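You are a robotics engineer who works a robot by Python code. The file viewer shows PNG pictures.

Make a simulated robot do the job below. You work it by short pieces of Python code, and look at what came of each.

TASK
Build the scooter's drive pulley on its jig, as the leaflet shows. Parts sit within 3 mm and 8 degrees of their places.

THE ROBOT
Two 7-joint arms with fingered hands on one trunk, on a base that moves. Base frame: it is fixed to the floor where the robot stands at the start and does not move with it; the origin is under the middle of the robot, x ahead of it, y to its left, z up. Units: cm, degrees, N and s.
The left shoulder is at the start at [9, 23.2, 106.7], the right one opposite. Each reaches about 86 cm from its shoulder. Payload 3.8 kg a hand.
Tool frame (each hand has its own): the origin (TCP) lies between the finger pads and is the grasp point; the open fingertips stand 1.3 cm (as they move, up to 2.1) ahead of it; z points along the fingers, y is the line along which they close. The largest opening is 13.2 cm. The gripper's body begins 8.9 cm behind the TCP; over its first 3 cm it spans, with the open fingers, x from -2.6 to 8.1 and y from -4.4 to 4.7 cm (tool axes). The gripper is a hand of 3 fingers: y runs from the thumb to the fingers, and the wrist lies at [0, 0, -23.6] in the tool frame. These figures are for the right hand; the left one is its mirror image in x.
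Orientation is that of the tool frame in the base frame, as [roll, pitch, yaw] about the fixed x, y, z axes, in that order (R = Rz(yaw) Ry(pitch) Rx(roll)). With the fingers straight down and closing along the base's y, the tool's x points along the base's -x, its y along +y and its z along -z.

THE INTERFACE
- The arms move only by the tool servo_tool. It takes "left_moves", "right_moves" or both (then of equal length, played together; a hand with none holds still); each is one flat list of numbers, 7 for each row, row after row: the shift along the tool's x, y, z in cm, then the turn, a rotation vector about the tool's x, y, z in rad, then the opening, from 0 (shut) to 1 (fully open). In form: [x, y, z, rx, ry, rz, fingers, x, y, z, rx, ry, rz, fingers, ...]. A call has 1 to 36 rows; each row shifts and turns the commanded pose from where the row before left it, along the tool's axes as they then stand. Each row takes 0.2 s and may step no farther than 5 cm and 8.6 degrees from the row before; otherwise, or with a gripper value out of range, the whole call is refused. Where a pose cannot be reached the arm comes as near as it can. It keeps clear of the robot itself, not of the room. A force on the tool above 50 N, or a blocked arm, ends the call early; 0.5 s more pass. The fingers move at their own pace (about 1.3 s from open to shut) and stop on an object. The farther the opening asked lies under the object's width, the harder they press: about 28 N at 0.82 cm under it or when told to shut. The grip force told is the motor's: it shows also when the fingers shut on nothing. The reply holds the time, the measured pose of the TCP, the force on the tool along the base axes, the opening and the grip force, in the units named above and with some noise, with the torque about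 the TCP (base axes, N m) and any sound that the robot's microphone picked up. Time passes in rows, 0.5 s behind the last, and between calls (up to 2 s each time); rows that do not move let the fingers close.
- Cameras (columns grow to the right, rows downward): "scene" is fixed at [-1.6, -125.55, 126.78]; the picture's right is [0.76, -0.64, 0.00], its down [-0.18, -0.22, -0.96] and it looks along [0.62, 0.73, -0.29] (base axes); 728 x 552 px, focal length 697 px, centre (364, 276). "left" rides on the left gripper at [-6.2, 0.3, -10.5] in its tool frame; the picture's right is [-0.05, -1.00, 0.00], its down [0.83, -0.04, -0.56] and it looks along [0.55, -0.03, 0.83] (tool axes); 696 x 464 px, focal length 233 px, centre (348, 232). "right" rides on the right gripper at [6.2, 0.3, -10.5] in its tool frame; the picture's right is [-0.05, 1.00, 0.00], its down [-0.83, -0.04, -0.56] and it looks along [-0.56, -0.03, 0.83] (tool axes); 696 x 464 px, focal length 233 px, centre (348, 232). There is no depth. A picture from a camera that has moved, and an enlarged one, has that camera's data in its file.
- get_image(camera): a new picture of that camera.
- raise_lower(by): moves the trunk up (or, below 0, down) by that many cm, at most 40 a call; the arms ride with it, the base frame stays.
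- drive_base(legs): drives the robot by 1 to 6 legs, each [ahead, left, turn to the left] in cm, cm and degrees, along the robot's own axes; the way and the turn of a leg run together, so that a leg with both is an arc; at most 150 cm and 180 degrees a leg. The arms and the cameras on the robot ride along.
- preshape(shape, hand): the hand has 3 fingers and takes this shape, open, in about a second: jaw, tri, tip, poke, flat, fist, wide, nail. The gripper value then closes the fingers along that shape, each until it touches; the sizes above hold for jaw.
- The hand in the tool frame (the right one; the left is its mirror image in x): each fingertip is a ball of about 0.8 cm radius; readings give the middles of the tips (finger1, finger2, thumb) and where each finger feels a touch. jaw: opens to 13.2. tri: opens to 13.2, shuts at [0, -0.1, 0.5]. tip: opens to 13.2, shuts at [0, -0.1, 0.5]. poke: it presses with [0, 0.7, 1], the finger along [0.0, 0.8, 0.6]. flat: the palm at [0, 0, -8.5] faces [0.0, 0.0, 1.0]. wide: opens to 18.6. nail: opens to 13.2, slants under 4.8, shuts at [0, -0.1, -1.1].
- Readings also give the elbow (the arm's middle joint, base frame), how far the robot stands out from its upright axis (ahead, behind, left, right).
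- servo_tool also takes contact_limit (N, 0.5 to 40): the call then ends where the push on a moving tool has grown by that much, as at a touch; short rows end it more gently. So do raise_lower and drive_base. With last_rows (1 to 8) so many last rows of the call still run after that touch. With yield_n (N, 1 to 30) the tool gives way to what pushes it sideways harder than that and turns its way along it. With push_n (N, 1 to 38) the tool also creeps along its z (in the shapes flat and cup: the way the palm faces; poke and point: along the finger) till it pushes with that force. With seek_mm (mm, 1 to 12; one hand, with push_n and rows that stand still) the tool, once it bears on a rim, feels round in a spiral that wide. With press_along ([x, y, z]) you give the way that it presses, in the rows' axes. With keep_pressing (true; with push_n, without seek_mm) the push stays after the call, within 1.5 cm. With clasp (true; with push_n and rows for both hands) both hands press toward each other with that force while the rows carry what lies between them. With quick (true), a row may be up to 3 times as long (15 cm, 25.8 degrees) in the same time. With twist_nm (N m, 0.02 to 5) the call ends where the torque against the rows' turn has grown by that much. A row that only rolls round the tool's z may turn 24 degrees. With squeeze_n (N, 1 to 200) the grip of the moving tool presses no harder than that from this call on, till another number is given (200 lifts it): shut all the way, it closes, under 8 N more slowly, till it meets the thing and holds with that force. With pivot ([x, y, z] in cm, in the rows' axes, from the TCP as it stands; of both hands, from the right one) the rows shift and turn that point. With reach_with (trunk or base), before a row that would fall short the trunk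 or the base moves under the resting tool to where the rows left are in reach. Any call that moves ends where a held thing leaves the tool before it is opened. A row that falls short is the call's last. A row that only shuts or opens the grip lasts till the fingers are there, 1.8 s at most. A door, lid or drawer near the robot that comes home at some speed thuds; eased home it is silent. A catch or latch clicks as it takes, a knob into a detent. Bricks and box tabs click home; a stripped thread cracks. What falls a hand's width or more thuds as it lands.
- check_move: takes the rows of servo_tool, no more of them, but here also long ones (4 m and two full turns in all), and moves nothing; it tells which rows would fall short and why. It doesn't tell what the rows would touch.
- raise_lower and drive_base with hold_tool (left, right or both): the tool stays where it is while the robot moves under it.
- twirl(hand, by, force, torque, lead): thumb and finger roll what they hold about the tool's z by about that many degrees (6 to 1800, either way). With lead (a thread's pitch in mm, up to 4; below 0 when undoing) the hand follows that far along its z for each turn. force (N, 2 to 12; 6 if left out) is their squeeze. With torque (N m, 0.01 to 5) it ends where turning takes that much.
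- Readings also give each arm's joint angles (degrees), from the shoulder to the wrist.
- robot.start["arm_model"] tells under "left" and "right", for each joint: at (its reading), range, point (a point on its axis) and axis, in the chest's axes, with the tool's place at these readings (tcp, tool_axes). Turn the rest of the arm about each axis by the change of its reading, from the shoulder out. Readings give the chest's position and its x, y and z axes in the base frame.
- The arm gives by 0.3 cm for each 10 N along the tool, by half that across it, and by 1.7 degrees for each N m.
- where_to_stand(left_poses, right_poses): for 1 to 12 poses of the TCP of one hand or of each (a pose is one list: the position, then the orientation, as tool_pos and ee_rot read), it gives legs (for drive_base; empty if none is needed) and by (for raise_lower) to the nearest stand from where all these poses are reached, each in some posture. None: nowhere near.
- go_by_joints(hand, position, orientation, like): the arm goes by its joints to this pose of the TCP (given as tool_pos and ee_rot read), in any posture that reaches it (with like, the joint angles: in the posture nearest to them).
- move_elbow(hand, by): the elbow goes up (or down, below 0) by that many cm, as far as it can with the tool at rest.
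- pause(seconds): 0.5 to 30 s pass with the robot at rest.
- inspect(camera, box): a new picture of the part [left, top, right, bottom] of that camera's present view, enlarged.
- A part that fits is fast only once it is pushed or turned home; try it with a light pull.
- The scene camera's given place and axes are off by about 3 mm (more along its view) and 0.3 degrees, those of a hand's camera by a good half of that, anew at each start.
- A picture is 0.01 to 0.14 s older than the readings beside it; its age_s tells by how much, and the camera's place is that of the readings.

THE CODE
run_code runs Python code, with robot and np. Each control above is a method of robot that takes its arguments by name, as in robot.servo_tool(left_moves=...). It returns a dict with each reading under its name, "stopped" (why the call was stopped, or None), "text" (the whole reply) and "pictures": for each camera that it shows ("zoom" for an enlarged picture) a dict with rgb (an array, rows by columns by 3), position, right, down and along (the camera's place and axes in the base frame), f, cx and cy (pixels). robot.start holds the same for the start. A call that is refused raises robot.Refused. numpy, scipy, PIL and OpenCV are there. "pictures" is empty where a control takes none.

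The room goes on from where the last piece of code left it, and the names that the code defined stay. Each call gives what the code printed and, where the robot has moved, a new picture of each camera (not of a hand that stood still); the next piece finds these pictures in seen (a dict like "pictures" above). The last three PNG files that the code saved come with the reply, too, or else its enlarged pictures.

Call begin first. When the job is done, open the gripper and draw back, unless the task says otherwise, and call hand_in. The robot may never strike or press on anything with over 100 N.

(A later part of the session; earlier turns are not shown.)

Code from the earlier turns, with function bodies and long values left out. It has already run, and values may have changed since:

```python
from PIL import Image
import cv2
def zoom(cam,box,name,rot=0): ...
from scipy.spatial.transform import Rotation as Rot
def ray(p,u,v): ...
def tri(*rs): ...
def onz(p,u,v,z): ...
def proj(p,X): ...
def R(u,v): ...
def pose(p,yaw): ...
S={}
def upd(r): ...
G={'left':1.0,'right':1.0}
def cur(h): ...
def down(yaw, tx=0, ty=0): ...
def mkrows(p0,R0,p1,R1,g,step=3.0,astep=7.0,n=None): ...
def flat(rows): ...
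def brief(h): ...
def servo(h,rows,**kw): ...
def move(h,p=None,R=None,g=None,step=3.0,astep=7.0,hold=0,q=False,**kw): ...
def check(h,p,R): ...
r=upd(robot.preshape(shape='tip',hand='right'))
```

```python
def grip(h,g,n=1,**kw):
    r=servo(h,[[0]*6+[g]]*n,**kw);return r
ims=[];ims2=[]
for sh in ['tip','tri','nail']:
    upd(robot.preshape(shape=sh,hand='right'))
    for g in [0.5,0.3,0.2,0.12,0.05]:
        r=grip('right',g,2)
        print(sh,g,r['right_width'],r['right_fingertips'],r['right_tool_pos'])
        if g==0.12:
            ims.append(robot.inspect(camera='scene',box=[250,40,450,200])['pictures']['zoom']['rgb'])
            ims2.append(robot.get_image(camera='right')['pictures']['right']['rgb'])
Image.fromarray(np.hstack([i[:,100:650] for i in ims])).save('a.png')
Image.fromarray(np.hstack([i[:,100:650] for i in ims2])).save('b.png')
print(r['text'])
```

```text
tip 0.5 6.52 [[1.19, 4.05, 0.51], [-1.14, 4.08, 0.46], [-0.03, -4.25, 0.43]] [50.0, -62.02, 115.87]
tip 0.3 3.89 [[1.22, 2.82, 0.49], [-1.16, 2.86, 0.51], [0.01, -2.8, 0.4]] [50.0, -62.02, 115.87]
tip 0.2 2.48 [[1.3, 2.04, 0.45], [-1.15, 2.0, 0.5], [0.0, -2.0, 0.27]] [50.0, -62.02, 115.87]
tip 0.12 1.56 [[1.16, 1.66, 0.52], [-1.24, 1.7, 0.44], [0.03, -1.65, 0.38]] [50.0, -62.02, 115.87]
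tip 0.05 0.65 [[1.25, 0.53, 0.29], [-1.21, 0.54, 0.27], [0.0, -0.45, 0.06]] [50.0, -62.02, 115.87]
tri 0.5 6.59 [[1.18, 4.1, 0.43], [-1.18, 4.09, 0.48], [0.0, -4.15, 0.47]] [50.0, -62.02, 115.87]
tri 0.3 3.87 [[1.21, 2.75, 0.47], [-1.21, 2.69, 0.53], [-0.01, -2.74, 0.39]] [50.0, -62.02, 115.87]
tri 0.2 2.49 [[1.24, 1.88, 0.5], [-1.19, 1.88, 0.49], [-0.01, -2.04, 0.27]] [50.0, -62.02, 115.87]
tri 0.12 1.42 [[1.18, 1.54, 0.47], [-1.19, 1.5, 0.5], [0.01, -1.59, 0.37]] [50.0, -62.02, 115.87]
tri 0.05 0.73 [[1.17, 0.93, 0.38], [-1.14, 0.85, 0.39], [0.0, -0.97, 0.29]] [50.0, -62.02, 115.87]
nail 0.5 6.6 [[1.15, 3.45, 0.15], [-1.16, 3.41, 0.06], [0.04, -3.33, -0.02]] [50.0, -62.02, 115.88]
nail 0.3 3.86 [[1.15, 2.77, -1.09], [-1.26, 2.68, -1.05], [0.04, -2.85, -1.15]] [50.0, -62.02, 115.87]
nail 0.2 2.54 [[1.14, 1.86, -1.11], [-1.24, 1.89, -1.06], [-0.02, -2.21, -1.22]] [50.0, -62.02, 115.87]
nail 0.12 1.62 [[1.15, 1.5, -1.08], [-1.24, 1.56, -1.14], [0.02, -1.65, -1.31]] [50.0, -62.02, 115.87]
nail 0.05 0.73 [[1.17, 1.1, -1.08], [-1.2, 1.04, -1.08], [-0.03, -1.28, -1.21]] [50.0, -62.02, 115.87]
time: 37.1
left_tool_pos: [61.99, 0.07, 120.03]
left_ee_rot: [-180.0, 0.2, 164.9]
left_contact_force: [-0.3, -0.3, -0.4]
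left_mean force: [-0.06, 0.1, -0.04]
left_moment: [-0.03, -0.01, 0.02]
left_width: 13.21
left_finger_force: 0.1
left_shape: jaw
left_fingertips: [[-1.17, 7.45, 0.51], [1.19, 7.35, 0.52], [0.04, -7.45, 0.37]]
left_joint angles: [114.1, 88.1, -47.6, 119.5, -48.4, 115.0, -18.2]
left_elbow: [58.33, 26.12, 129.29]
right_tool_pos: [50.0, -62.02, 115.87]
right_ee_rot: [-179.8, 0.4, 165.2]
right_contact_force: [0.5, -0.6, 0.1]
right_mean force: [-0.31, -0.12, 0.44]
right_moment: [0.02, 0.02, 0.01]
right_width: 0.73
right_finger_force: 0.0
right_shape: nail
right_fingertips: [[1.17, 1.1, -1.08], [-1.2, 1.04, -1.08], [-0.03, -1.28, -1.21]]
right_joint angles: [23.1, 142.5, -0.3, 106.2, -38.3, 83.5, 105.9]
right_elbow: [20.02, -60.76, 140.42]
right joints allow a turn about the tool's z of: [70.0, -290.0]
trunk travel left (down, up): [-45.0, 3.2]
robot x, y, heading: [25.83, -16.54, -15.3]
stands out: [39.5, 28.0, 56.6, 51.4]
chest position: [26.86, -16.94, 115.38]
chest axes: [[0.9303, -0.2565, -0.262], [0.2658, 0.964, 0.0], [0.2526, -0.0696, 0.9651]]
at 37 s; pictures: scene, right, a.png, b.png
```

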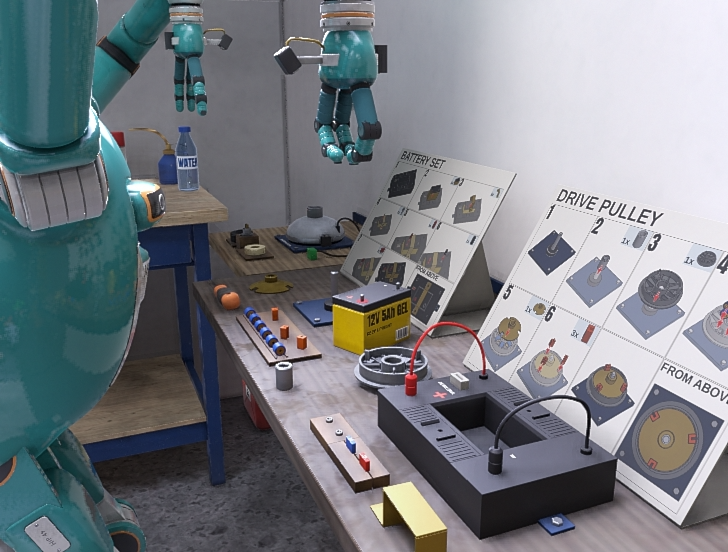

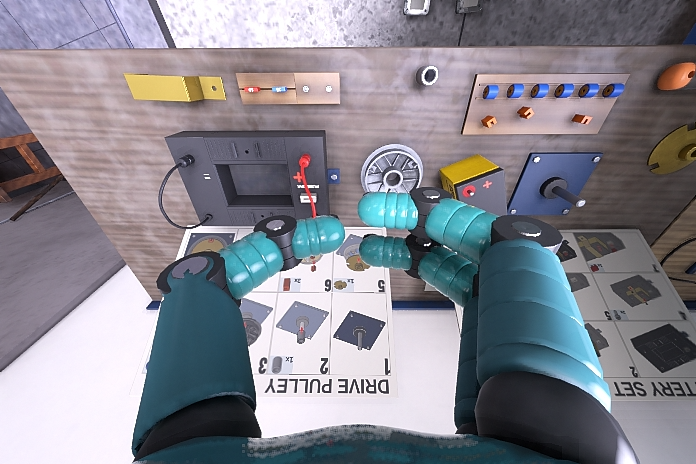

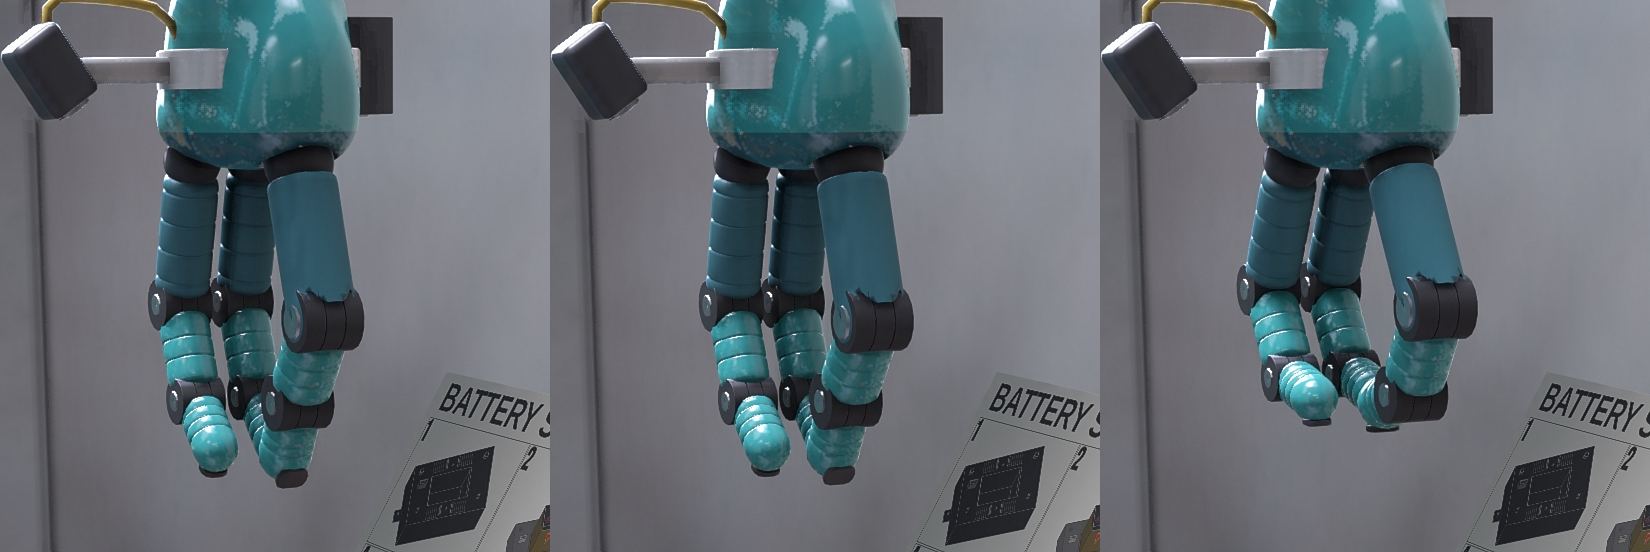

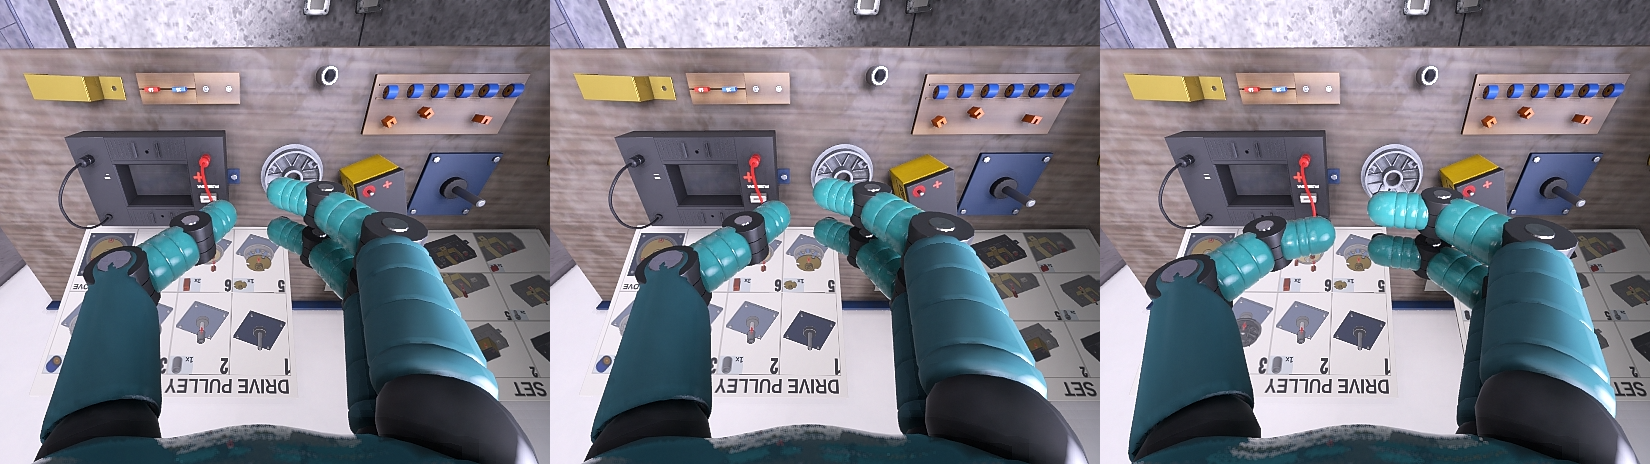

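```python
upd(robot.preshape(shape='jaw',hand='right'));G['right']=1.0
sc=seen['scene'];rr=seen['right']
print('plug',*tri(ray(sc,411,376),ray(rr,305,163)))
print('other end',*tri(ray(sc,484,375),ray(rr,312,212)))
for uv in [(298,175),(305,190),(312,205),(315,222)]: print(uv,*tri(ray(sc,447,323),ray(rr,*uv)))
V={}
def shot(name,X,half,cam='right',save=None,rot=0):
    # enlarged picture round world point X, half-size in cm
    full=robot.get_image(camera=cam)['pictures'][cam]
    uv=proj(full,X)[0];d=(np.array(X)-full['position'])@full['along']
    H,W=full['rgb'].shape[:2]
    hp=max(half*full['f']/d*1.0,H/12)
    wp=hp*W/H
    u=min(max(uv[0],wp),W-wp);v=min(max(uv[1],hp),H-hp)
    box=[max(0,u-wp),max(0,v-hp),min(W,u+wp),min(H,v+hp)]
    r=robot.inspect(camera=cam,box=[int(round(b)) for b in box])
    p=dict(r['pictures']['zoom']);p['cam']=cam;p['full']=full
    if cam!='scene': p['tp'],p['tR']=cur(cam)
    V[name]=p
    if save:
        im=Image.fromarray(p['rgb'])
        if rot: im=im.rotate(rot,expand=True)
        im.save(save)
    return p
move('right',[60,-56.5,104],down(165),hold=2)
p=shot('pul0',[61.2,-57.7,86],6.5,save='a.png')
print({k:v for k,v in p.items() if k not in('rgb','full')})
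```

```text
plug [ 52.75 -69.92  90.9 ] [0.03, 0.03]
other end [ 62.18 -73.07  89.16] [0.33, 0.33]
(298, 175) [ 54.32 -71.32  96.88] [2.19, 2.19]
(305, 190) [ 56.02 -70.81  96.58] [1.37, 1.37]
(312, 205) [ 57.8  -70.25  96.37] [0.49, 0.49]
(315, 222) [ 59.38 -70.1   96.58] [0.67, 0.67]
right: p=[59.96, -56.44, 104.13] r=[179.8, -0.1, 164.6] F=[0.7, -0.2, -0.1] M=[-0.02, -0.05, 0.02] w=13.2 gf=0.1 stop=None
{'position': array([ 54.03, -54.54, 114.73]), 'right': array([0.32, 0.95, 0.  ]), 'down': array([ 0.79, -0.26,  0.56]), 'along': array([ 0.53, -0.17, -0.83]), 'f': 1008.7, 'cx': 376.1, 'cy': 571.4, 'age_s': 0.078, 'cam': 'right', 'tp': array([ 59.96, -56.44, 104.13]), 'tR': Rotation.from_matrix(array([[-0.96,  0.27, -0.  ],
                            [ 0.27,  0.96,  0.  ],
                            [ 0.  ,  0.  , -1.  ]]))}
at 40 s; pictures: scene, right, a.png
```

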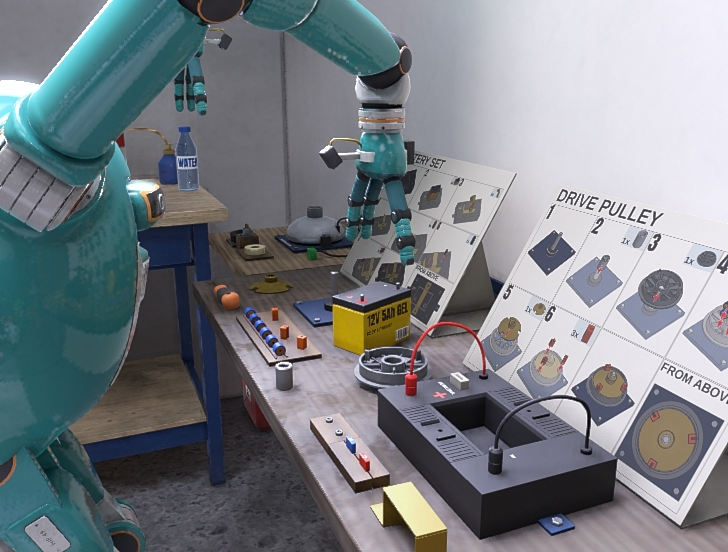

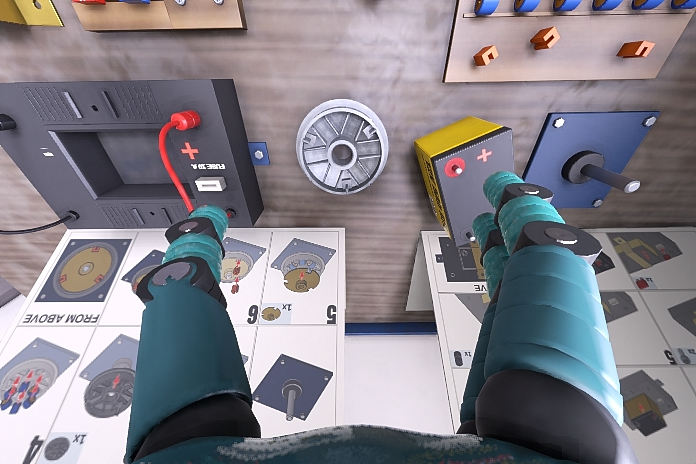

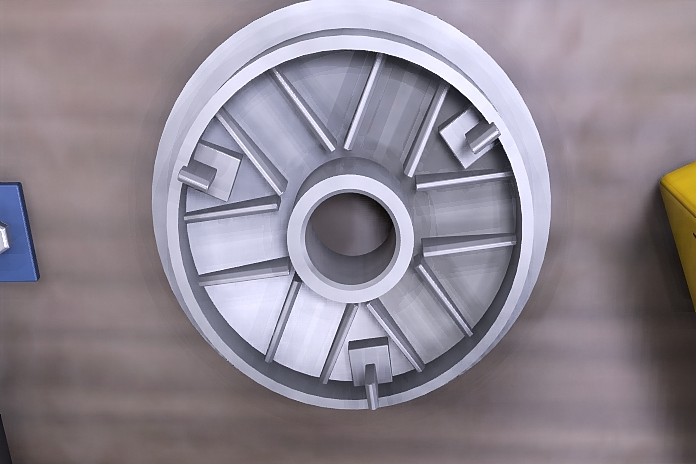

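```python
PC=np.array([61.2,-57.7,86.0])
ims=[]
for i,yaw in enumerate([165,110,165,225,285,345]):
    R=down(yaw)
    off=R.apply([2.0,0,0])
    tgt=np.array([PC[0],PC[1],101])+off
    t=check('right',tgt,R)
    if not t.startswith('every'): print(yaw,t);continue
    move('right',tgt,R,hold=3)
    p=shot(f'pul{i+1}',PC,7.5);ims.append(p['rgb'])
    print(S['right_joint angles'],S['chest position'])
Image.fromarray(np.vstack([np.hstack(ims[:2]),np.hstack(ims[3:5])])).save('a.png')
Image.fromarray(ims[-1]).save('b.png')
```

```text
right: p=[59.3, -57.06, 101.01] r=[179.7, -0.1, 165.1] F=[0.0, 0.7, -0.4] M=[-0.01, 0.01, 0.04] w=13.2 gf=0.0 stop=None
[-27.5, 140.6, 39.4, 105.3, -54.1, 66.8, 124.4] [26.83, -16.8, 115.56]
110 right hand would fall short: row 7 (row 7: joint 2, 7 at its end (1 is at the shoulder); short by 0.2 cm and 4.0 degrees; another posture of the arm reaches the last pose; with reach_with the robot looks for a place from which the rows are in reach)
right fingertips at the last pose, as now bent (base frame): [[67.0, -52.4, 100.5], [67.9, -54.6, 100.5], [53.5, -58.6, 100.6]]
right: p=[59.31, -57.36, 101.04] r=[-179.8, 0.1, 165.1] F=[0.2, -0.6, -0.2] M=[0.03, 0.0, 0.03] w=13.2 gf=0.0 stop=None
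[-27.3, 140.6, 39.1, 105.4, -54.4, 66.8, 124.5] [26.83, -16.8, 115.56]
right: p=[59.62, -59.13, 101.0] r=[179.9, 0.0, -135.0] F=[-0.7, -0.1, 0.4] M=[-0.01, 0.01, -0.05] w=13.2 gf=0.0 stop=None
[-34.4, 136.6, 47.5, 102.0, -58.6, 71.3, 63.5] [27.0, -16.9, 115.42]
right: p=[61.91, -59.63, 100.84] r=[179.9, -0.1, -75.0] F=[0.1, 0.4, -1.0] M=[0.03, -0.01, 0.02] w=13.2 gf=0.1 stop=None
[-42.6, 138.9, 55.3, 96.0, -59.9, 73.6, 2.5] [26.77, -16.81, 115.55]
right: p=[63.11, -58.36, 101.12] r=[-179.9, 0.0, -15.0] F=[0.1, 0.0, 0.4] M=[0.0, 0.0, 0.02] w=13.2 gf=0.1 stop=None
[-47.4, 140.4, 61.8, 94.2, -61.5, 75.3, -55.4] [26.74, -16.81, 115.6]
at 49 s; pictures: scene, right, a.png, b.png
```

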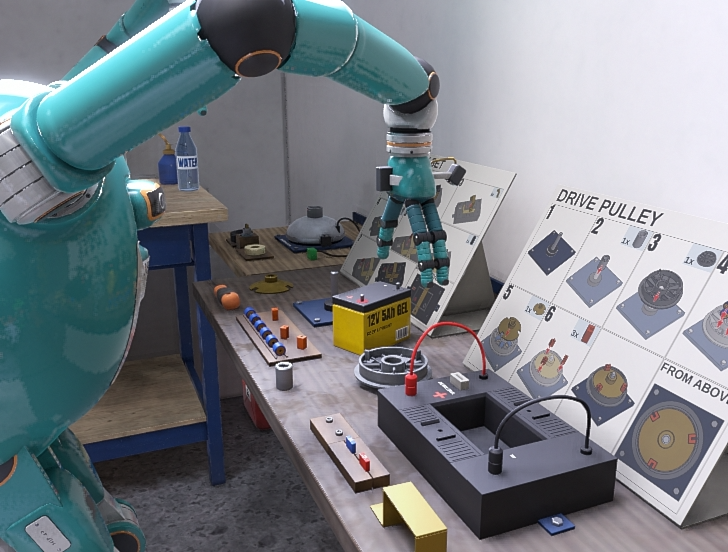

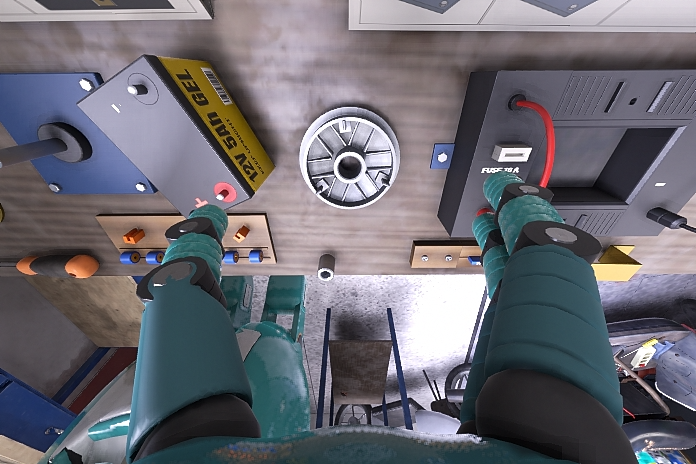

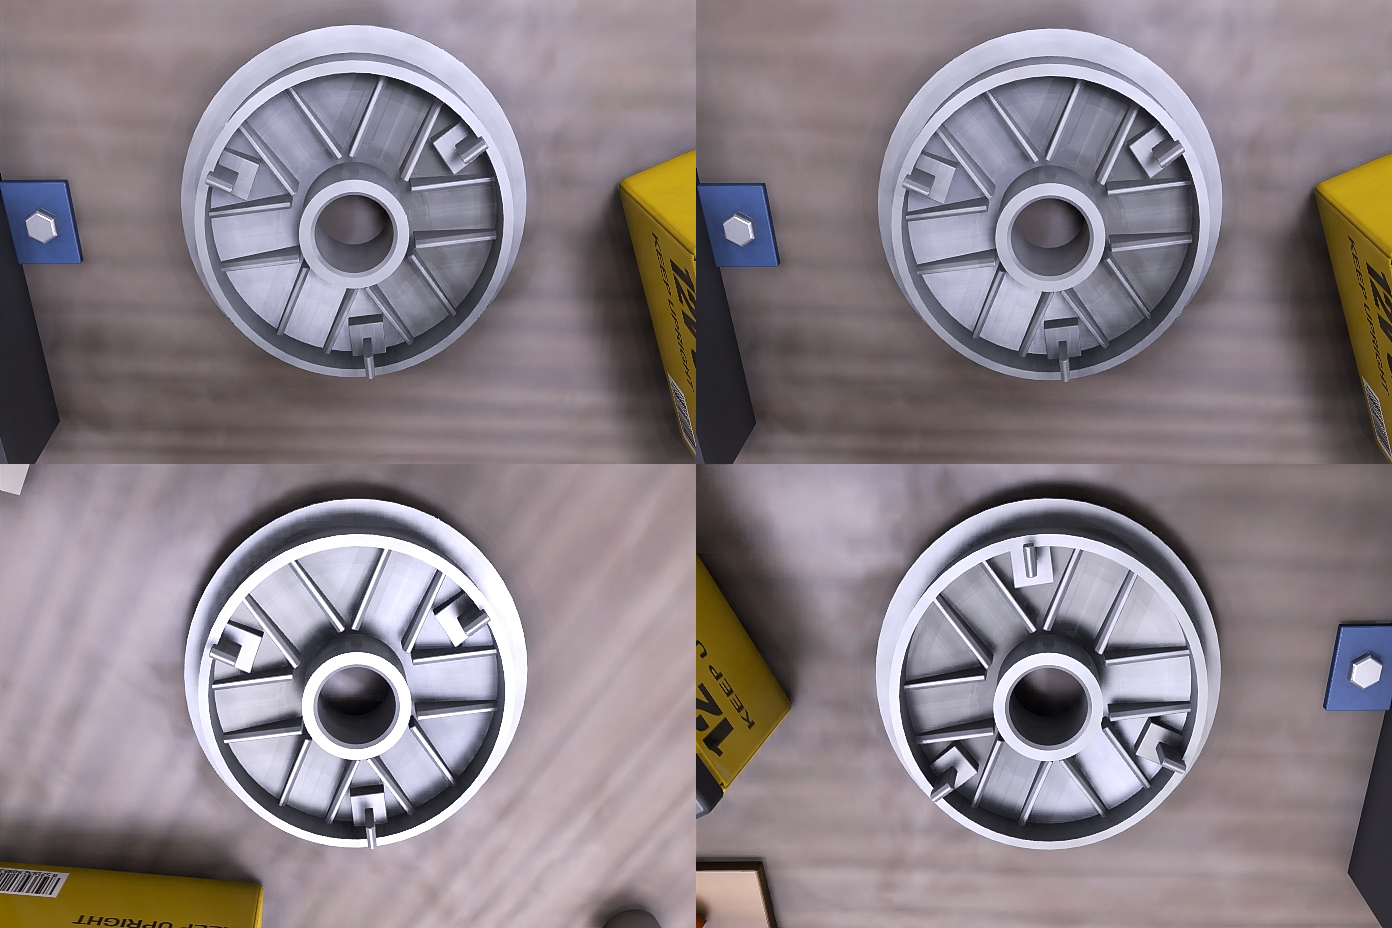

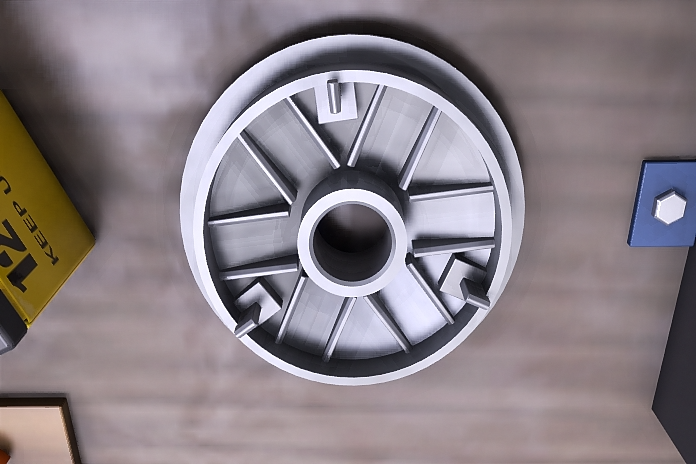

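```python
from scipy.optimize import least_squares
from scipy.ndimage import map_coordinates, gaussian_filter
CAL={'right':np.zeros(6),'left':np.zeros(6),'scene':np.zeros(6)}
def camof(p,cal=None):
    if cal is None: cal=CAL[p.get('cam','right')]
    M=np.array([p['right'],p['down'],p['along']],float).T
    U,_,Vt=np.linalg.svd(M);M=U@Vt
    o=np.array(p['position'],float)+M@cal[:3]
    M=M@Rot.from_rotvec(np.radians(cal[3:])).as_matrix()
    return o,M
def P(p,X,cal=None):
    o,M=camof(p,cal);Y=(np.atleast_2d(X)-o)@M
    return np.c_[p['cx']+p['f']*Y[:,0]/Y[:,2],p['cy']+p['f']*Y[:,1]/Y[:,2]]
def RAY(p,u,v):
    o,M=camof(p);d=M@np.array([(u-p['cx'])/p['f'],(v-p['cy'])/p['f'],1]);return o,d/np.linalg.norm(d)
def ONZ(p,u,v,z):
    o,d=RAY(p,u,v);return o+d*(z-o[2])/d[2]
def circ(c,r,z,n=72,a0=0,a1=360):
    a=np.radians(np.linspace(a0,a1,n,endpoint=False))
    X=np.c_[c[0]+r*np.cos(a),c[1]+r*np.sin(a),np.full(n,z)];T=np.c_[-np.sin(a),np.cos(a),0*a]
    return X,T
def seg(A,B,n=12,m=0.1):
    A=np.array(A,float);B=np.array(B,float);t=np.linspace(m,1-m,n)[:,None]
    return A+(B-A)*t,np.tile((B-A)/np.linalg.norm(B-A),(n,1))
def cat(L): return np.vstack([l[0] for l in L]),np.vstack([l[1] for l in L])
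def smooth(p):
    if 'sm' not in p: p['sm']=gaussian_filter(p['rgb'].astype(float),(0.8,0.8,0))
    return p['sm']
def findedge(p,X,T,k,cal=None,thr=3):
    uv=P(p,X,cal);t=P(p,X+0.01*T,cal)-uv;t/=np.linalg.norm(t,axis=1)[:,None]+1e-12;nn=np.c_[-t[:,1],t[:,0]]
    s=np.arange(-k-1,k+1.01,0.25);im=smooth(p)
    prof=0
    for dt in(-1.5,0,1.5):
        Q=uv[:,None,:]+nn[:,None,:]*s[None,:,None]+t[:,None,:]*dt
        prof=prof+np.stack([map_coordinates(im[...,c],[Q[...,1]-0.5,Q[...,0]-0.5],order=1,mode='nearest') for c in range(3)],-1)/3
    g=np.linalg.norm(prof[:,8:]-prof[:,:-8],axis=2)/2/1.732;ss=s[4:-4]
    w=g*np.exp(-0.5*(ss/(k*1.0))**2);i=w.argmax(1)
    # local max of g
    for _ in range(4):
        ii=np.clip(i,1,len(ss)-2);ar=np.arange(len(i))
        i=np.where(g[ar,ii+1]>g[ar,ii],ii+1,np.where(g[ar,ii-1]>g[ar,ii],ii-1,ii))
    H,W=im.shape[:2]
    ok=(g[np.arange(len(i)),i]>thr)&(i>0)&(i<len(ss)-1)&(uv[:,0]>3)&(uv[:,0]<W-3)&(uv[:,1]>3)&(uv[:,1]<H-3)
    return uv+nn*ss[i][:,None],nn,ok
def fit(model,x0,views,ks=(8,5,3,2),prior=None,calf=None,verbose=True):
    # model(x,p)->(X,T); prior: sigmas about x0
    x=np.array(x0,float);x0=x.copy()
    for k in ks:
        E=[findedge(p,*model(x,p),k,None if calf is None else calf(x,p)) for p in views]
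        def res(x):
            o=[]
            for p,(e,nn,ok) in zip(views,E):
                uv=P(p,model(x,p)[0],None if calf is None else calf(x,p));o.append((((uv-e)*nn).sum(1))[ok])
            if prior is not None:o.append((x-x0)/np.array(prior)*0.5)
            return np.concatenate(o)
        s=least_squares(res,x,loss='soft_l1' if k>4 else 'cauchy',f_scale=0.7);x=s.x
    if verbose:
        rr=s.fun;print('n',len(rr),'med',round(float(np.median(abs(rr))),2),'in1px',round(float((abs(rr)<1).mean()),2))
    return x
def overlay(p,X,name=None,scale=1,col=(255,0,0),cal=None,im=None):
    if im is None: im=cv2.resize(p['rgb'],None,fx=scale,fy=scale,interpolation=cv2.INTER_CUBIC).copy()
    for u,v in P(p,X,cal)*scale-0.5:
        if abs(u)<1e4 and abs(v)<1e4: cv2.circle(im,(int(round(u*8)),int(round(v*8))),8,col,-1,cv2.LINE_AA,3)
    if name:Image.fromarray(im).save(name)
    return im
vs=[V[f'pul{i}'] for i in (0,1,3,4,5,6)]
print('hub',*tri(RAY(V['pul1'],354,233),RAY(V['pul6'],352,243),RAY(V['pul5'],356,242)))
p=V['pul1']
for nme,uv,z in [('hub in',(315,233),86.6),('hub out',(299,233),86.6),('wall in',(207,220),86.3),('wall out',(195,220),86.3),('wall o2',(513,220),86.3),('flange',(181,200),84),('flange2',(526,200),84)]: print(nme,ONZ(p,*uv,z),np.linalg.norm(ONZ(p,*uv,z)[:2]-ONZ(p,354,233,86.6)[:2]))
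```

```text
hub [ 61.03 -57.63  86.64] [0.17, 0.13, 0.09]
hub in [ 60.74 -58.66  86.6 ] 1.236115400529053
hub out [ 60.59 -59.15  86.6 ] 1.7431694625370808
wall in [ 59.38 -61.83  86.3 ] 4.681524690160042
wall out [ 59.26 -62.19  86.3 ] 5.061871435298039
wall o2 [ 62.38 -52.58  86.3 ] 5.067449460055272
flange [ 59.02 -63.01  84.  ] 5.907544904812703
flange2 [ 62.66 -51.78  84.  ] 5.909892164106659
at 49 s; pictures: none, as the robot has not moved
```

```python
def mp(x,p):
    c=x[:2]
    o,_=camof(p);a=np.degrees(np.arctan2(*(o[:2]-c)[::-1]))
    return cat([circ(c,x[2],x[4],40),circ(c,x[3],x[4],40),circ(c,x[5],x[7],90),circ(c,x[6],x[7],90),circ(c,x[8],x[9],50,a-80,a+80)])
x0=np.r_[61.03,-57.63,1.24,1.74,86.6,4.68,5.06,86.3,5.9,84.0,np.zeros(6)]
pri=[5]*10+[0.17]*3+[0.17]*3
x=fit(mp,x0,vs,ks=(6,5,4,3,2),prior=pri,calf=lambda x,p:x[10:16])
np.set_printoptions(precision=3)
print(x)
ims=[overlay(p,mp(x,p)[0],cal=x[10:]) for p in vs]
Image.fromarray(np.vstack([np.hstack(ims[0:2]),np.hstack(ims[3:6:2])])).save('a.png')
for p in vs:
    xx=fit(lambda y,p:mp(np.r_[y,x[2:]],p),x[:2],[p],ks=(3,2),calf=lambda y,p:x[10:],verbose=True);print(xx-x[:2])
```

```text
n 1148 med 0.55 in1px 0.73
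[ 61.089 -57.647   1.349   1.875  91.992   5.027   5.357  91.76    6.395  89.707  -3.129   2.983  -6.246  -1.044   6.861  -2.273]
n 115 med 0.72 in1px 0.66
[0.012 0.   ]
n 202 med 0.47 in1px 0.85
[-0.016 -0.016]
n 205 med 0.49 in1px 0.83
[ 0.016 -0.006]
n 213 med 0.43 in1px 0.82
[-0.045  0.055]
n 238 med 0.48 in1px 0.76
[ 0.002 -0.007]
n 217 med 0.48 in1px 0.82
[0.002 0.001]
at 49 s; pictures: a.png
```

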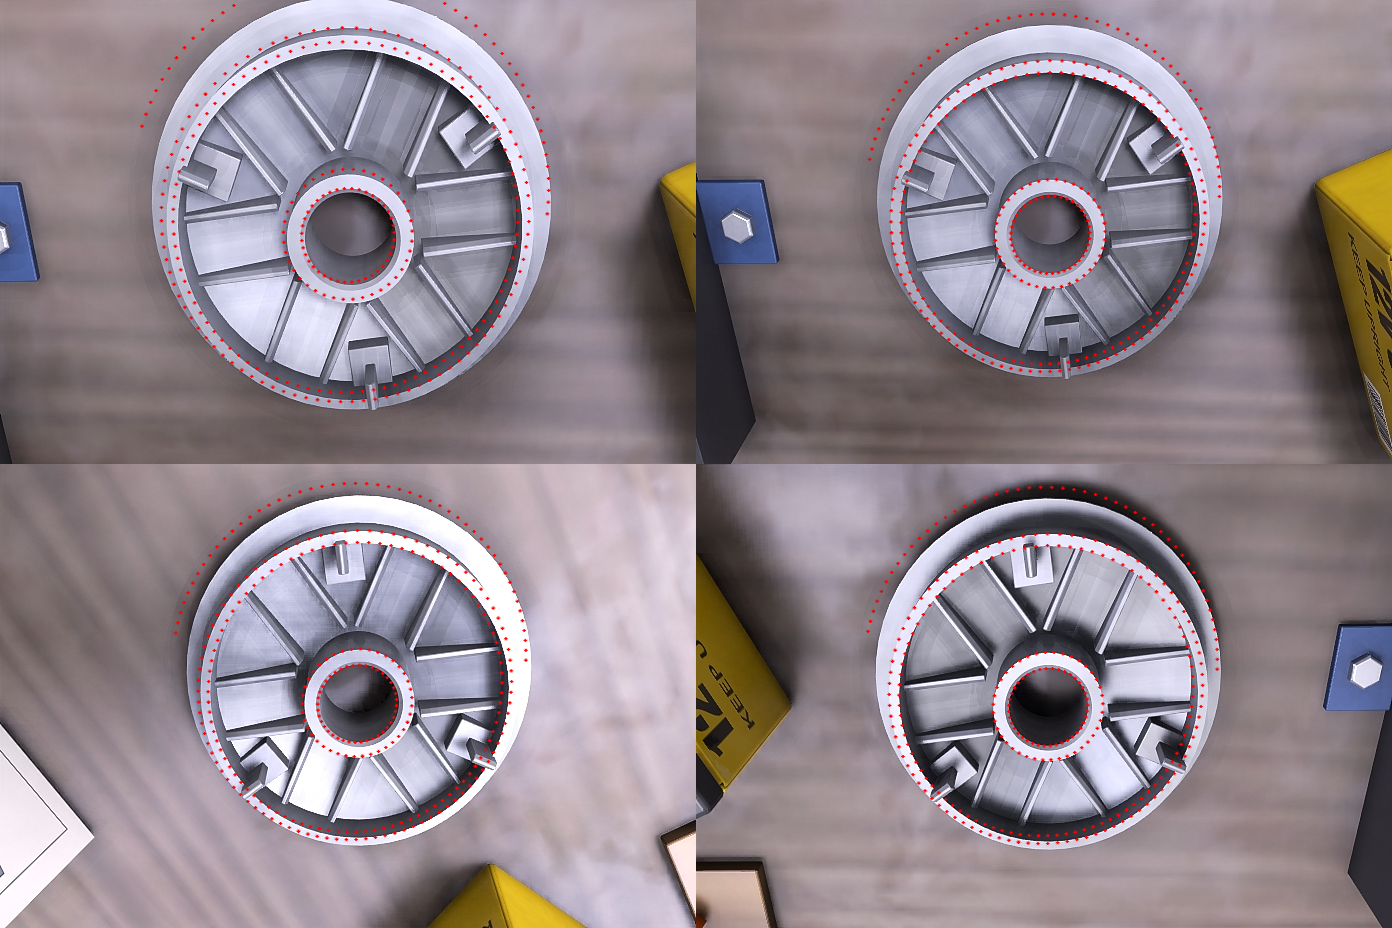

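```python
SL=np.array([47.7,-49.9,86.0]);JG=np.array([72.5,-29.5,88.0]);BD=np.array([57,-33,85.5])
def view(name,X,tgt,R,half,h='right'):
    t=check(h,tgt,R)
    if not t.startswith('every'): print(name,t);return None
    move(h,tgt,R,hold=3,q=True)
    print(name,brief(h),np.round(np.array(S[h+'_tool_pos'])-tgt,2),S[h+'_joint angles'])
    return shot(name,X,half,cam=h)
view('sl0',SL,[50,-50,101],down(345),3)
view('sl1',SL,[47,-52,98],down(255),3)
view('sl2',SL,[47,-50,93],down(195),3)
view('bd0',BD,[53,-33,100],down(195),8)
view('jg0',JG,[67,-29,101],down(195),8)
view('jg1',JG,[71,-33,101],down(255),8)
ims=[V[k]['rgb'] for k in('sl0','sl1','sl2','bd0','jg0','jg1') if k in V]
Image.fromarray(np.vstack([np.hstack(ims[0:3]),np.hstack(ims[3:6])])).save('a.png')
```

```text
sl0 right: p=[50.05, -49.99, 101.1] r=[-179.9, -0.1, -15.1] F=[0.9, 0.4, -0.3] M=[0.03, 0.0, -0.04] w=13.2 gf=0.1 stop=None [0.05 0.01 0.1 ] [-33.4, 126.2, 60.8, 130.6, -65.1, 75.5, -30.6]
sl1 right: p=[46.83, -51.89, 97.77] r=[-179.7, -0.1, -104.9] F=[-0.4, -1.7, 0.1] M=[0.02, -0.06, 0.03] w=13.2 gf=0.0 stop=None [-0.17  0.11 -0.23] [-30.9, 119.4, 53.1, 136.9, -71.2, 73.9, 58.8]
sl2 right: p=[46.95, -50.05, 93.13] r=[-179.9, -0.2, -164.9] F=[0.6, -0.4, -0.9] M=[0.03, -0.01, 0.01] w=13.2 gf=0.1 stop=None [-0.05 -0.05  0.13] [-37.9, 127.2, 49.1, 138.6, -78.7, 62.6, 125.2]
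bd0 right hand would fall short: row 3, 4 (row 3: joint 2 at its end (1 is at the shoulder); short by 0.7 cm and 0.0 degrees; another posture of the arm reaches the last pose; with reach_with the robot looks for a place from which the rows are in reach)
right fingertips at the last pose, as now bent (base frame): [[50.0, -26.2, 99.5], [52.4, -25.6, 99.5], [55.0, -40.3, 99.6]]
jg0 right hand would fall short: row 4, 5, 6, 7 (row 4: joint 1, 2 at its end (1 is at the shoulder); short by 4.2 cm and 0.0 degrees; another posture of the arm reaches the last pose; with reach_with the robot looks for a place from which the rows are in reach)
right fingertips at the last pose, as now bent (base frame): [[64.0, -22.2, 100.5], [66.3, -21.6, 100.5], [69.0, -36.3, 100.5]]
jg1 right hand would fall short: row 4, 5, 6, 7, 8 (row 4: joint 1, 2 at its end (1 is at the shoulder); short by 1.6 cm and 3.0 degrees; another posture of the arm reaches the last pose; with reach_with the robot looks for a place from which the rows are in reach)
right fingertips at the last pose, as now bent (base frame): [[63.7, -32.3, 100.5], [64.3, -29.9, 100.5], [78.4, -35.0, 100.5]]
Traceback (most recent call last):
  File "code15", line 16, in <module>
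    Image.fromarray(np.vstack([np.hstack(ims[0:3]),np.hstack(ims[3:6])])).save('a.png')
                                                   ~~~~~~~~~^^^^^^^^^^
ValueError: need at least one array to concatenate
at 57 s; pictures: scene, right, 090_zoom.png, 094_zoom.png, 098_zoom.png
```

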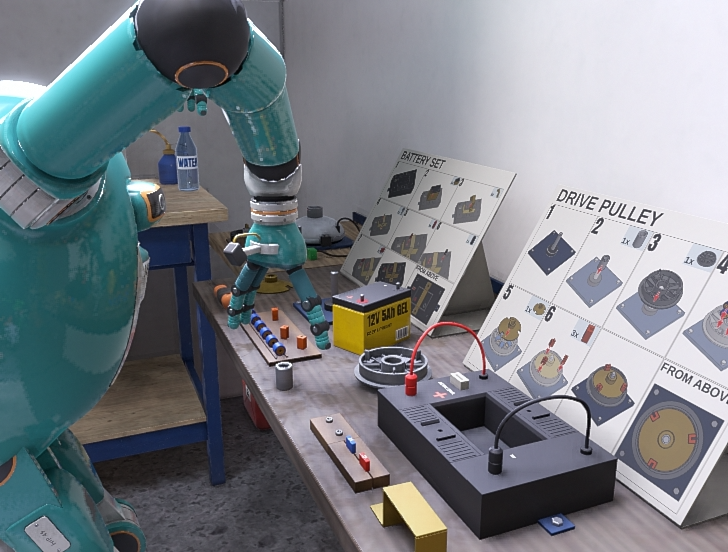

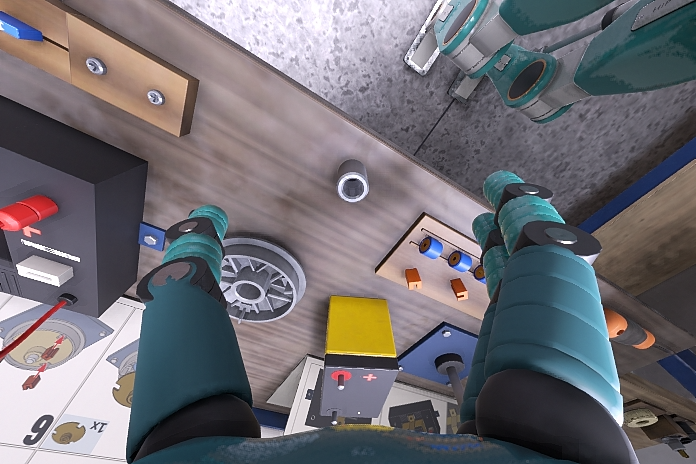

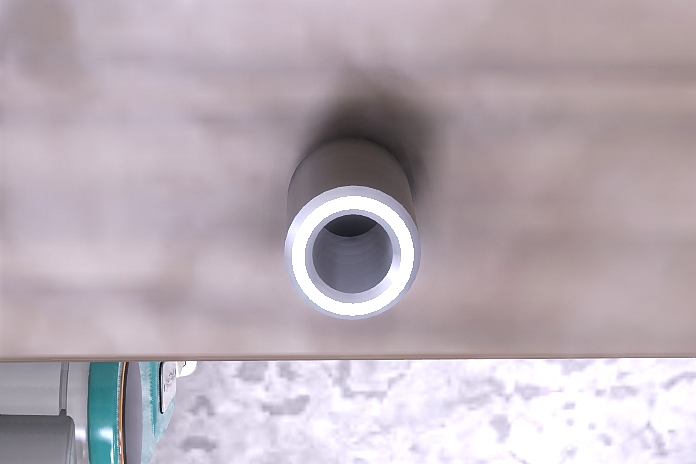

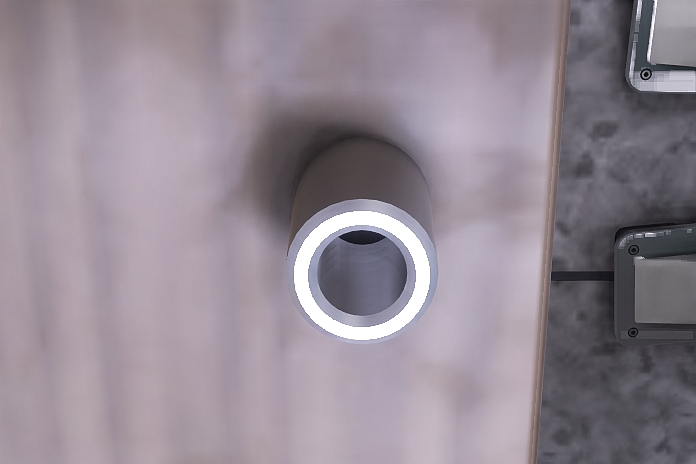

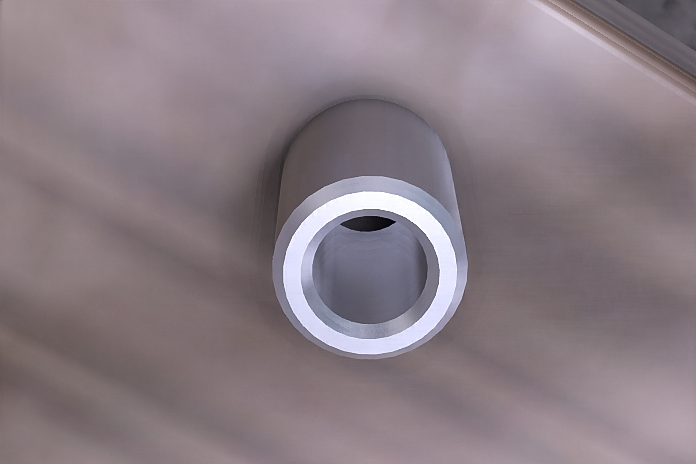

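```python
AM=robot.start['arm_model']
def fk(h,q,chest=None):
    m=AM[h];Rr=np.eye(3);t=np.zeros(3);pts=[]
    for i in range(7):
        a=np.array(m['axis'][i]);a=a/np.linalg.norm(a);pt=np.array(m['point'][i])
        pts.append(Rr@pt+t)
        Ri=Rot.from_rotvec(a*np.radians(q[i]-m['at'][i])).as_matrix()
        t=Rr@(pt-Ri@pt)+t;Rr=Rr@Ri
    pos=Rr@np.array(m['tcp'])+t;A=Rr@np.array(m['tool_axes']).T
    cp,C=chest if chest else (np.array(S['chest position']),np.array(S['chest axes']).T)
    return cp+C@pos,C@A,np.array([cp+C@p for p in pts])
pos,A,pts=fk('right',S['right_joint angles']);print(pos,A,pts,S['right_elbow'],cur('right')[1].as_matrix())
def iks(h,p,R,n=25,chest=None,seed=0):
    rg=np.array(AM[h]['range']);rng=np.random.default_rng(seed);out=[];Rm=R.as_matrix()
    def f(q):
        pos,A,_=fk(h,q,chest);return np.r_[pos-p,20*(A-Rm).ravel()]
    for i in range(n):
        s=least_squares(f,rng.uniform(rg[:,0],rg[:,1]),bounds=(rg[:,0],rg[:,1]),max_nfev=40,x_scale=30)
        if s.cost<0.01: out.append((float(np.min(np.minimum(s.x-rg[:,0],rg[:,1]-s.x))),s.x,fk(h,s.x,chest)[2][3]))
    return sorted(out,key=lambda o:-o[0])
np.set_printoptions(precision=1)
for nm,p_ in [('jig',[72.5,-29.5,89]),('jig up',[72.5,-29.5,100]),('roll',[58,-23.5,86])]:
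    print(nm)
    for m,q,e in iks('right',np.array(p_),down(255),n=20)[:8]: print(round(m),q,e)
```

```text
[ 46.974 -50.03   93.104] [[-0.965 -0.261 -0.004]
 [-0.261  0.965 -0.002]
 [ 0.004 -0.001 -1.   ]] [[ 24.129 -34.117 114.938]
 [ 21.264 -40.354 115.663]
 [ 22.365 -48.863 120.129]
 [ 27.829 -68.618 130.033]
 [ 35.62  -63.769 126.125]
 [ 47.056 -49.97  116.731]
 [ 47.042 -49.984 111.234]] [28.04, -68.55, 129.96] [[-0.965 -0.261 -0.003]
 [-0.261  0.965 -0.003]
 [ 0.003 -0.002 -1.   ]]
jig
29 [ 98.   33.  -75.6  87.1 -92.6  86.1  74. ] [ 54.7 -53.4 114.8]
25 [  94.1   31.8  -70.1   87.    83.3  -90.5 -106.4] [ 54.5 -53.4 112.7]
24 [  93.6   31.6  -69.2   86.9   82.7  -91.1 -106.4] [ 54.5 -53.4 112.4]
19 [ 133.3   25.  -128.1   86.6  -45.7   47.9   58.6] [ 54.  -44.2 131. ]
17 [  87.7   28.7  -60.3   86.8 -104.3   98.3   72.2] [ 54.1 -52.8 109.1]
3 [  77.4   20.1  -43.2   86.4 -120.2  112.    66.4] [ 52.9 -49.9 102.9]
1 [ 143.    14.  -145.8   86.1  -15.2   39.7   38.5] [ 52.8 -37.2 133.7]
1 [  76.    18.5  -40.6   86.2   57.  -114.  -115. ] [ 52.7 -49.2 102. ]
jig up
28 [114.9  37.7 -81.7  86.4 -75.8  86.6  72.1] [ 53.9 -52.9 124.7]
24 [ 110.9   36.9  -75.7   86.4  100.1  -90.8 -107. ] [ 54.3 -53.2 122.7]
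24 [ 142.3   31.3 -123.4   86.   -40.8   60.3   55.4] [ 50.7 -45.5 136.4]
23 [109.8  36.6 -74.   86.4 -81.   92.   73.2] [ 54.4 -53.2 122.1]
17 [104.8  34.7 -66.2  86.2 -86.5  97.8  73.8] [ 54.7 -53.2 119.4]
2 [  93.2   26.8  -47.    85.8   78.2 -113.2 -107.4] [ 55.3 -51.2 112.5]
1 [ 154.5   18.4 -146.3   85.4   -9.2   51.9   34. ] [ 48.5 -37.3 139.7]
roll
28 [ 96.7  31.7 -81.4 115.9  81.8 -83.2 -75.6] [ 54.8 -53.  113.6]
20 [  86.2   29.   -70.7  115.8 -104.2   95.   102.1] [ 53.6 -53.  107.8]
18 [  84.7   28.4  -69.2  115.7 -105.1   96.7  101.6] [ 53.4 -52.9 106.9]
18 [ 143.9   17.4 -128.8  115.1  -59.5   28.5   92. ] [ 52.  -38.  135.1]
12 [  79.5   26.1  -64.   115.6   71.3 -102.7  -80.2] [ 52.5 -52.4 104. ]
6 [  73.9   22.8  -58.4  115.4   66.9 -109.4  -82.9] [ 51.4 -51.3 100.8]
2 [ 160.    -0.7 -144.7  114.3 -162.2  -17.3 -154.7] [ 46.8 -26.5 137.2]
0 [ 159.8   -0.4 -144.5  114.3 -163.7  -17.2 -153.4] [ 46.9 -26.6 137.2]
at 57 s; pictures: none, as the robot has not moved
```

```python
move('right',[47,-54,110],down(225))
print(S['right_joint angles'])
sol=iks('right',np.array([55,-45,110.]),down(225),n=25)
for m,q,e in sol[:10]: print(round(m),q,e)
```

```text
right: p=[47.28, -54.03, 109.77] r=[179.8, 0.1, -135.1] F=[0.5, 0.2, 0.2] M=[0.0, -0.02, -0.01] w=13.2 gf=0.0 stop=None
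[-17.7, 116.8, 59.9, 124.8, -56.0, 93.9, 81.5]
20 [121.3  80.4 -75.6 123.7 -60.7  93.8 100.8] [ 36.2 -68.  130.2]
19 [116.2  79.6 -69.2 123.6 -61.6  96.3 102.2] [ 36.8 -68.3 129. ]
15 [ 109.1   77.8  -60.1  123.4  117.1 -100.3  -75.7] [ 37.9 -68.6 127. ]
12 [ 104.9   76.3  -54.7  123.3  116.2 -102.9  -74.4] [ 38.6 -68.7 125.7]
11 [ 104.1   75.9  -53.6  123.2  116.  -103.5  -74.1] [ 38.7 -68.7 125.4]
10 [ 160.    76.6 -124.2  123.3  -51.7   75.3   88.4] [ 32.2 -63.4 139.4]
8 [-29.  139.5  68.8 114.8 -52.   83.2  88.5] [ 31.8 -63.8 135.3]
7 [-25.7 140.2  64.8 114.9 -50.6  81.7  87.3] [ 31.5 -63.3 136.1]
2 [-12.1 144.9  47.9 115.4 -43.5  75.   81. ] [ 30.1 -60.6 139.3]
1 [-10.5 145.7  45.9 115.5 -42.5  74.2  80.1] [ 29.9 -60.2 139.7]
at 59 s; pictures: scene, right
```

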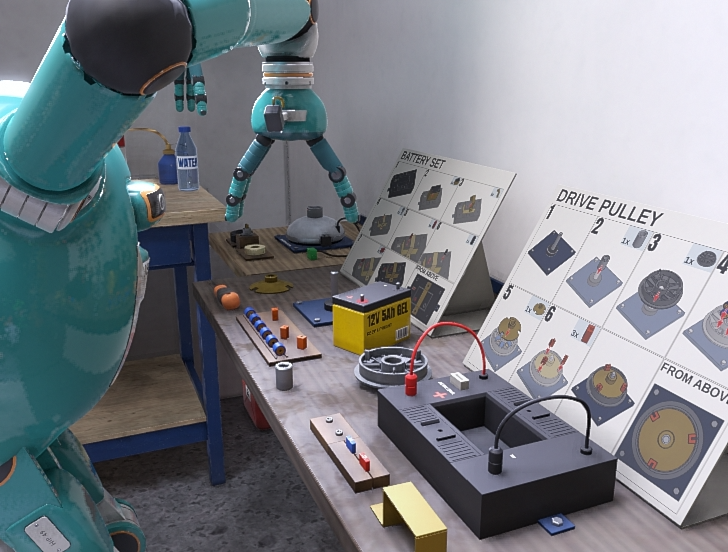

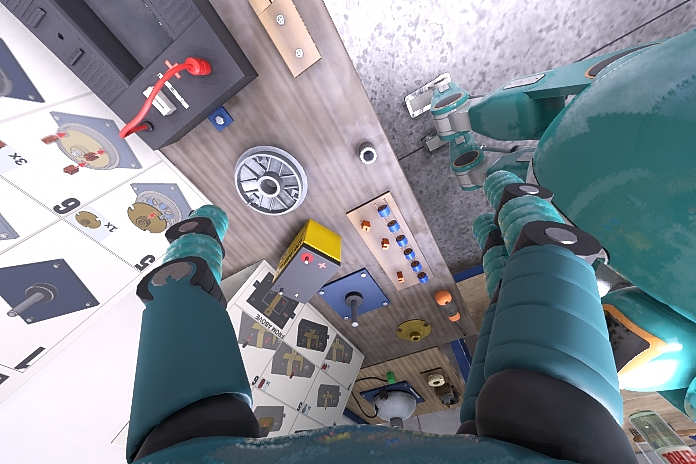

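```python
q0=np.array(S['right_joint angles']);q1=np.array([116.2,79.6,-69.2,123.6,-61.6,96.3,102.2])
path=np.array([fk('right',q0+(q1-q0)*t)[0] for t in np.linspace(0,1,9)]);print(path)
if path[:,2].min()>103:
    try:
        r=upd(robot.go_by_joints(hand='right',position=[55,-45,110],orientation=[180,0,-135],like=q1.tolist()));print(r['text'])
    except robot.Refused as e: print(e)
```

```text
[[ 47.2 -53.9 109.8]
 [ 47.2 -55.6 109.9]
 [ 47.7 -56.3 109.5]
 [ 48.8 -55.7 108.9]
 [ 50.4 -54.  108.4]
 [ 52.1 -51.6 108.3]
 [ 53.5 -48.8 108.5]
 [ 54.4 -46.5 109.1]
 [ 55.  -45.  110. ]]
time: 64.0
left_tool_pos: [62.07, 0.19, 120.0]
left_ee_rot: [179.9, 0.0, 165.1]
left_contact_force: [-1.4, 0.9, -0.2]
left_moment: [0.0, 0.01, -0.03]
left_width: 13.21
left_finger_force: 0.0
left_shape: jaw
left_fingertips: [[-1.17, 7.45, 0.51], [1.19, 7.35, 0.52], [0.04, -7.45, 0.37]]
left_joint angles: [115.3, 88.2, -49.1, 119.4, -48.4, 114.9, -18.5]
left_elbow: [58.43, 26.06, 129.62]
right_tool_pos: [54.93, -44.97, 110.0]
right_ee_rot: [179.9, -0.1, -135.0]
right_contact_force: [0.2, -0.5, -0.6]
right_moment: [-0.04, 0.01, 0.01]
right_width: 13.2
right_finger_force: 0.2
right_shape: jaw
right_fingertips: [[1.27, 7.45, 0.53], [-1.2, 7.38, 0.51], [0.0, -7.51, 0.35]]
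right_joint angles: [115.7, 79.4, -68.6, 123.6, -61.6, 96.7, 102.4]
right_elbow: [36.81, -68.38, 128.71]
trunk travel left (down, up): [-45.0, 3.2]
robot x, y, heading: [25.82, -16.54, -15.3]
stands out: [43.3, 28.0, 56.6, 53.4]
chest position: [26.79, -16.9, 115.53]
chest axes: [[0.9305, -0.2565, -0.2616], [0.2658, 0.964, -0.0001], [0.2522, -0.0695, 0.9652]]
at 64 s; pictures: scene, right
```

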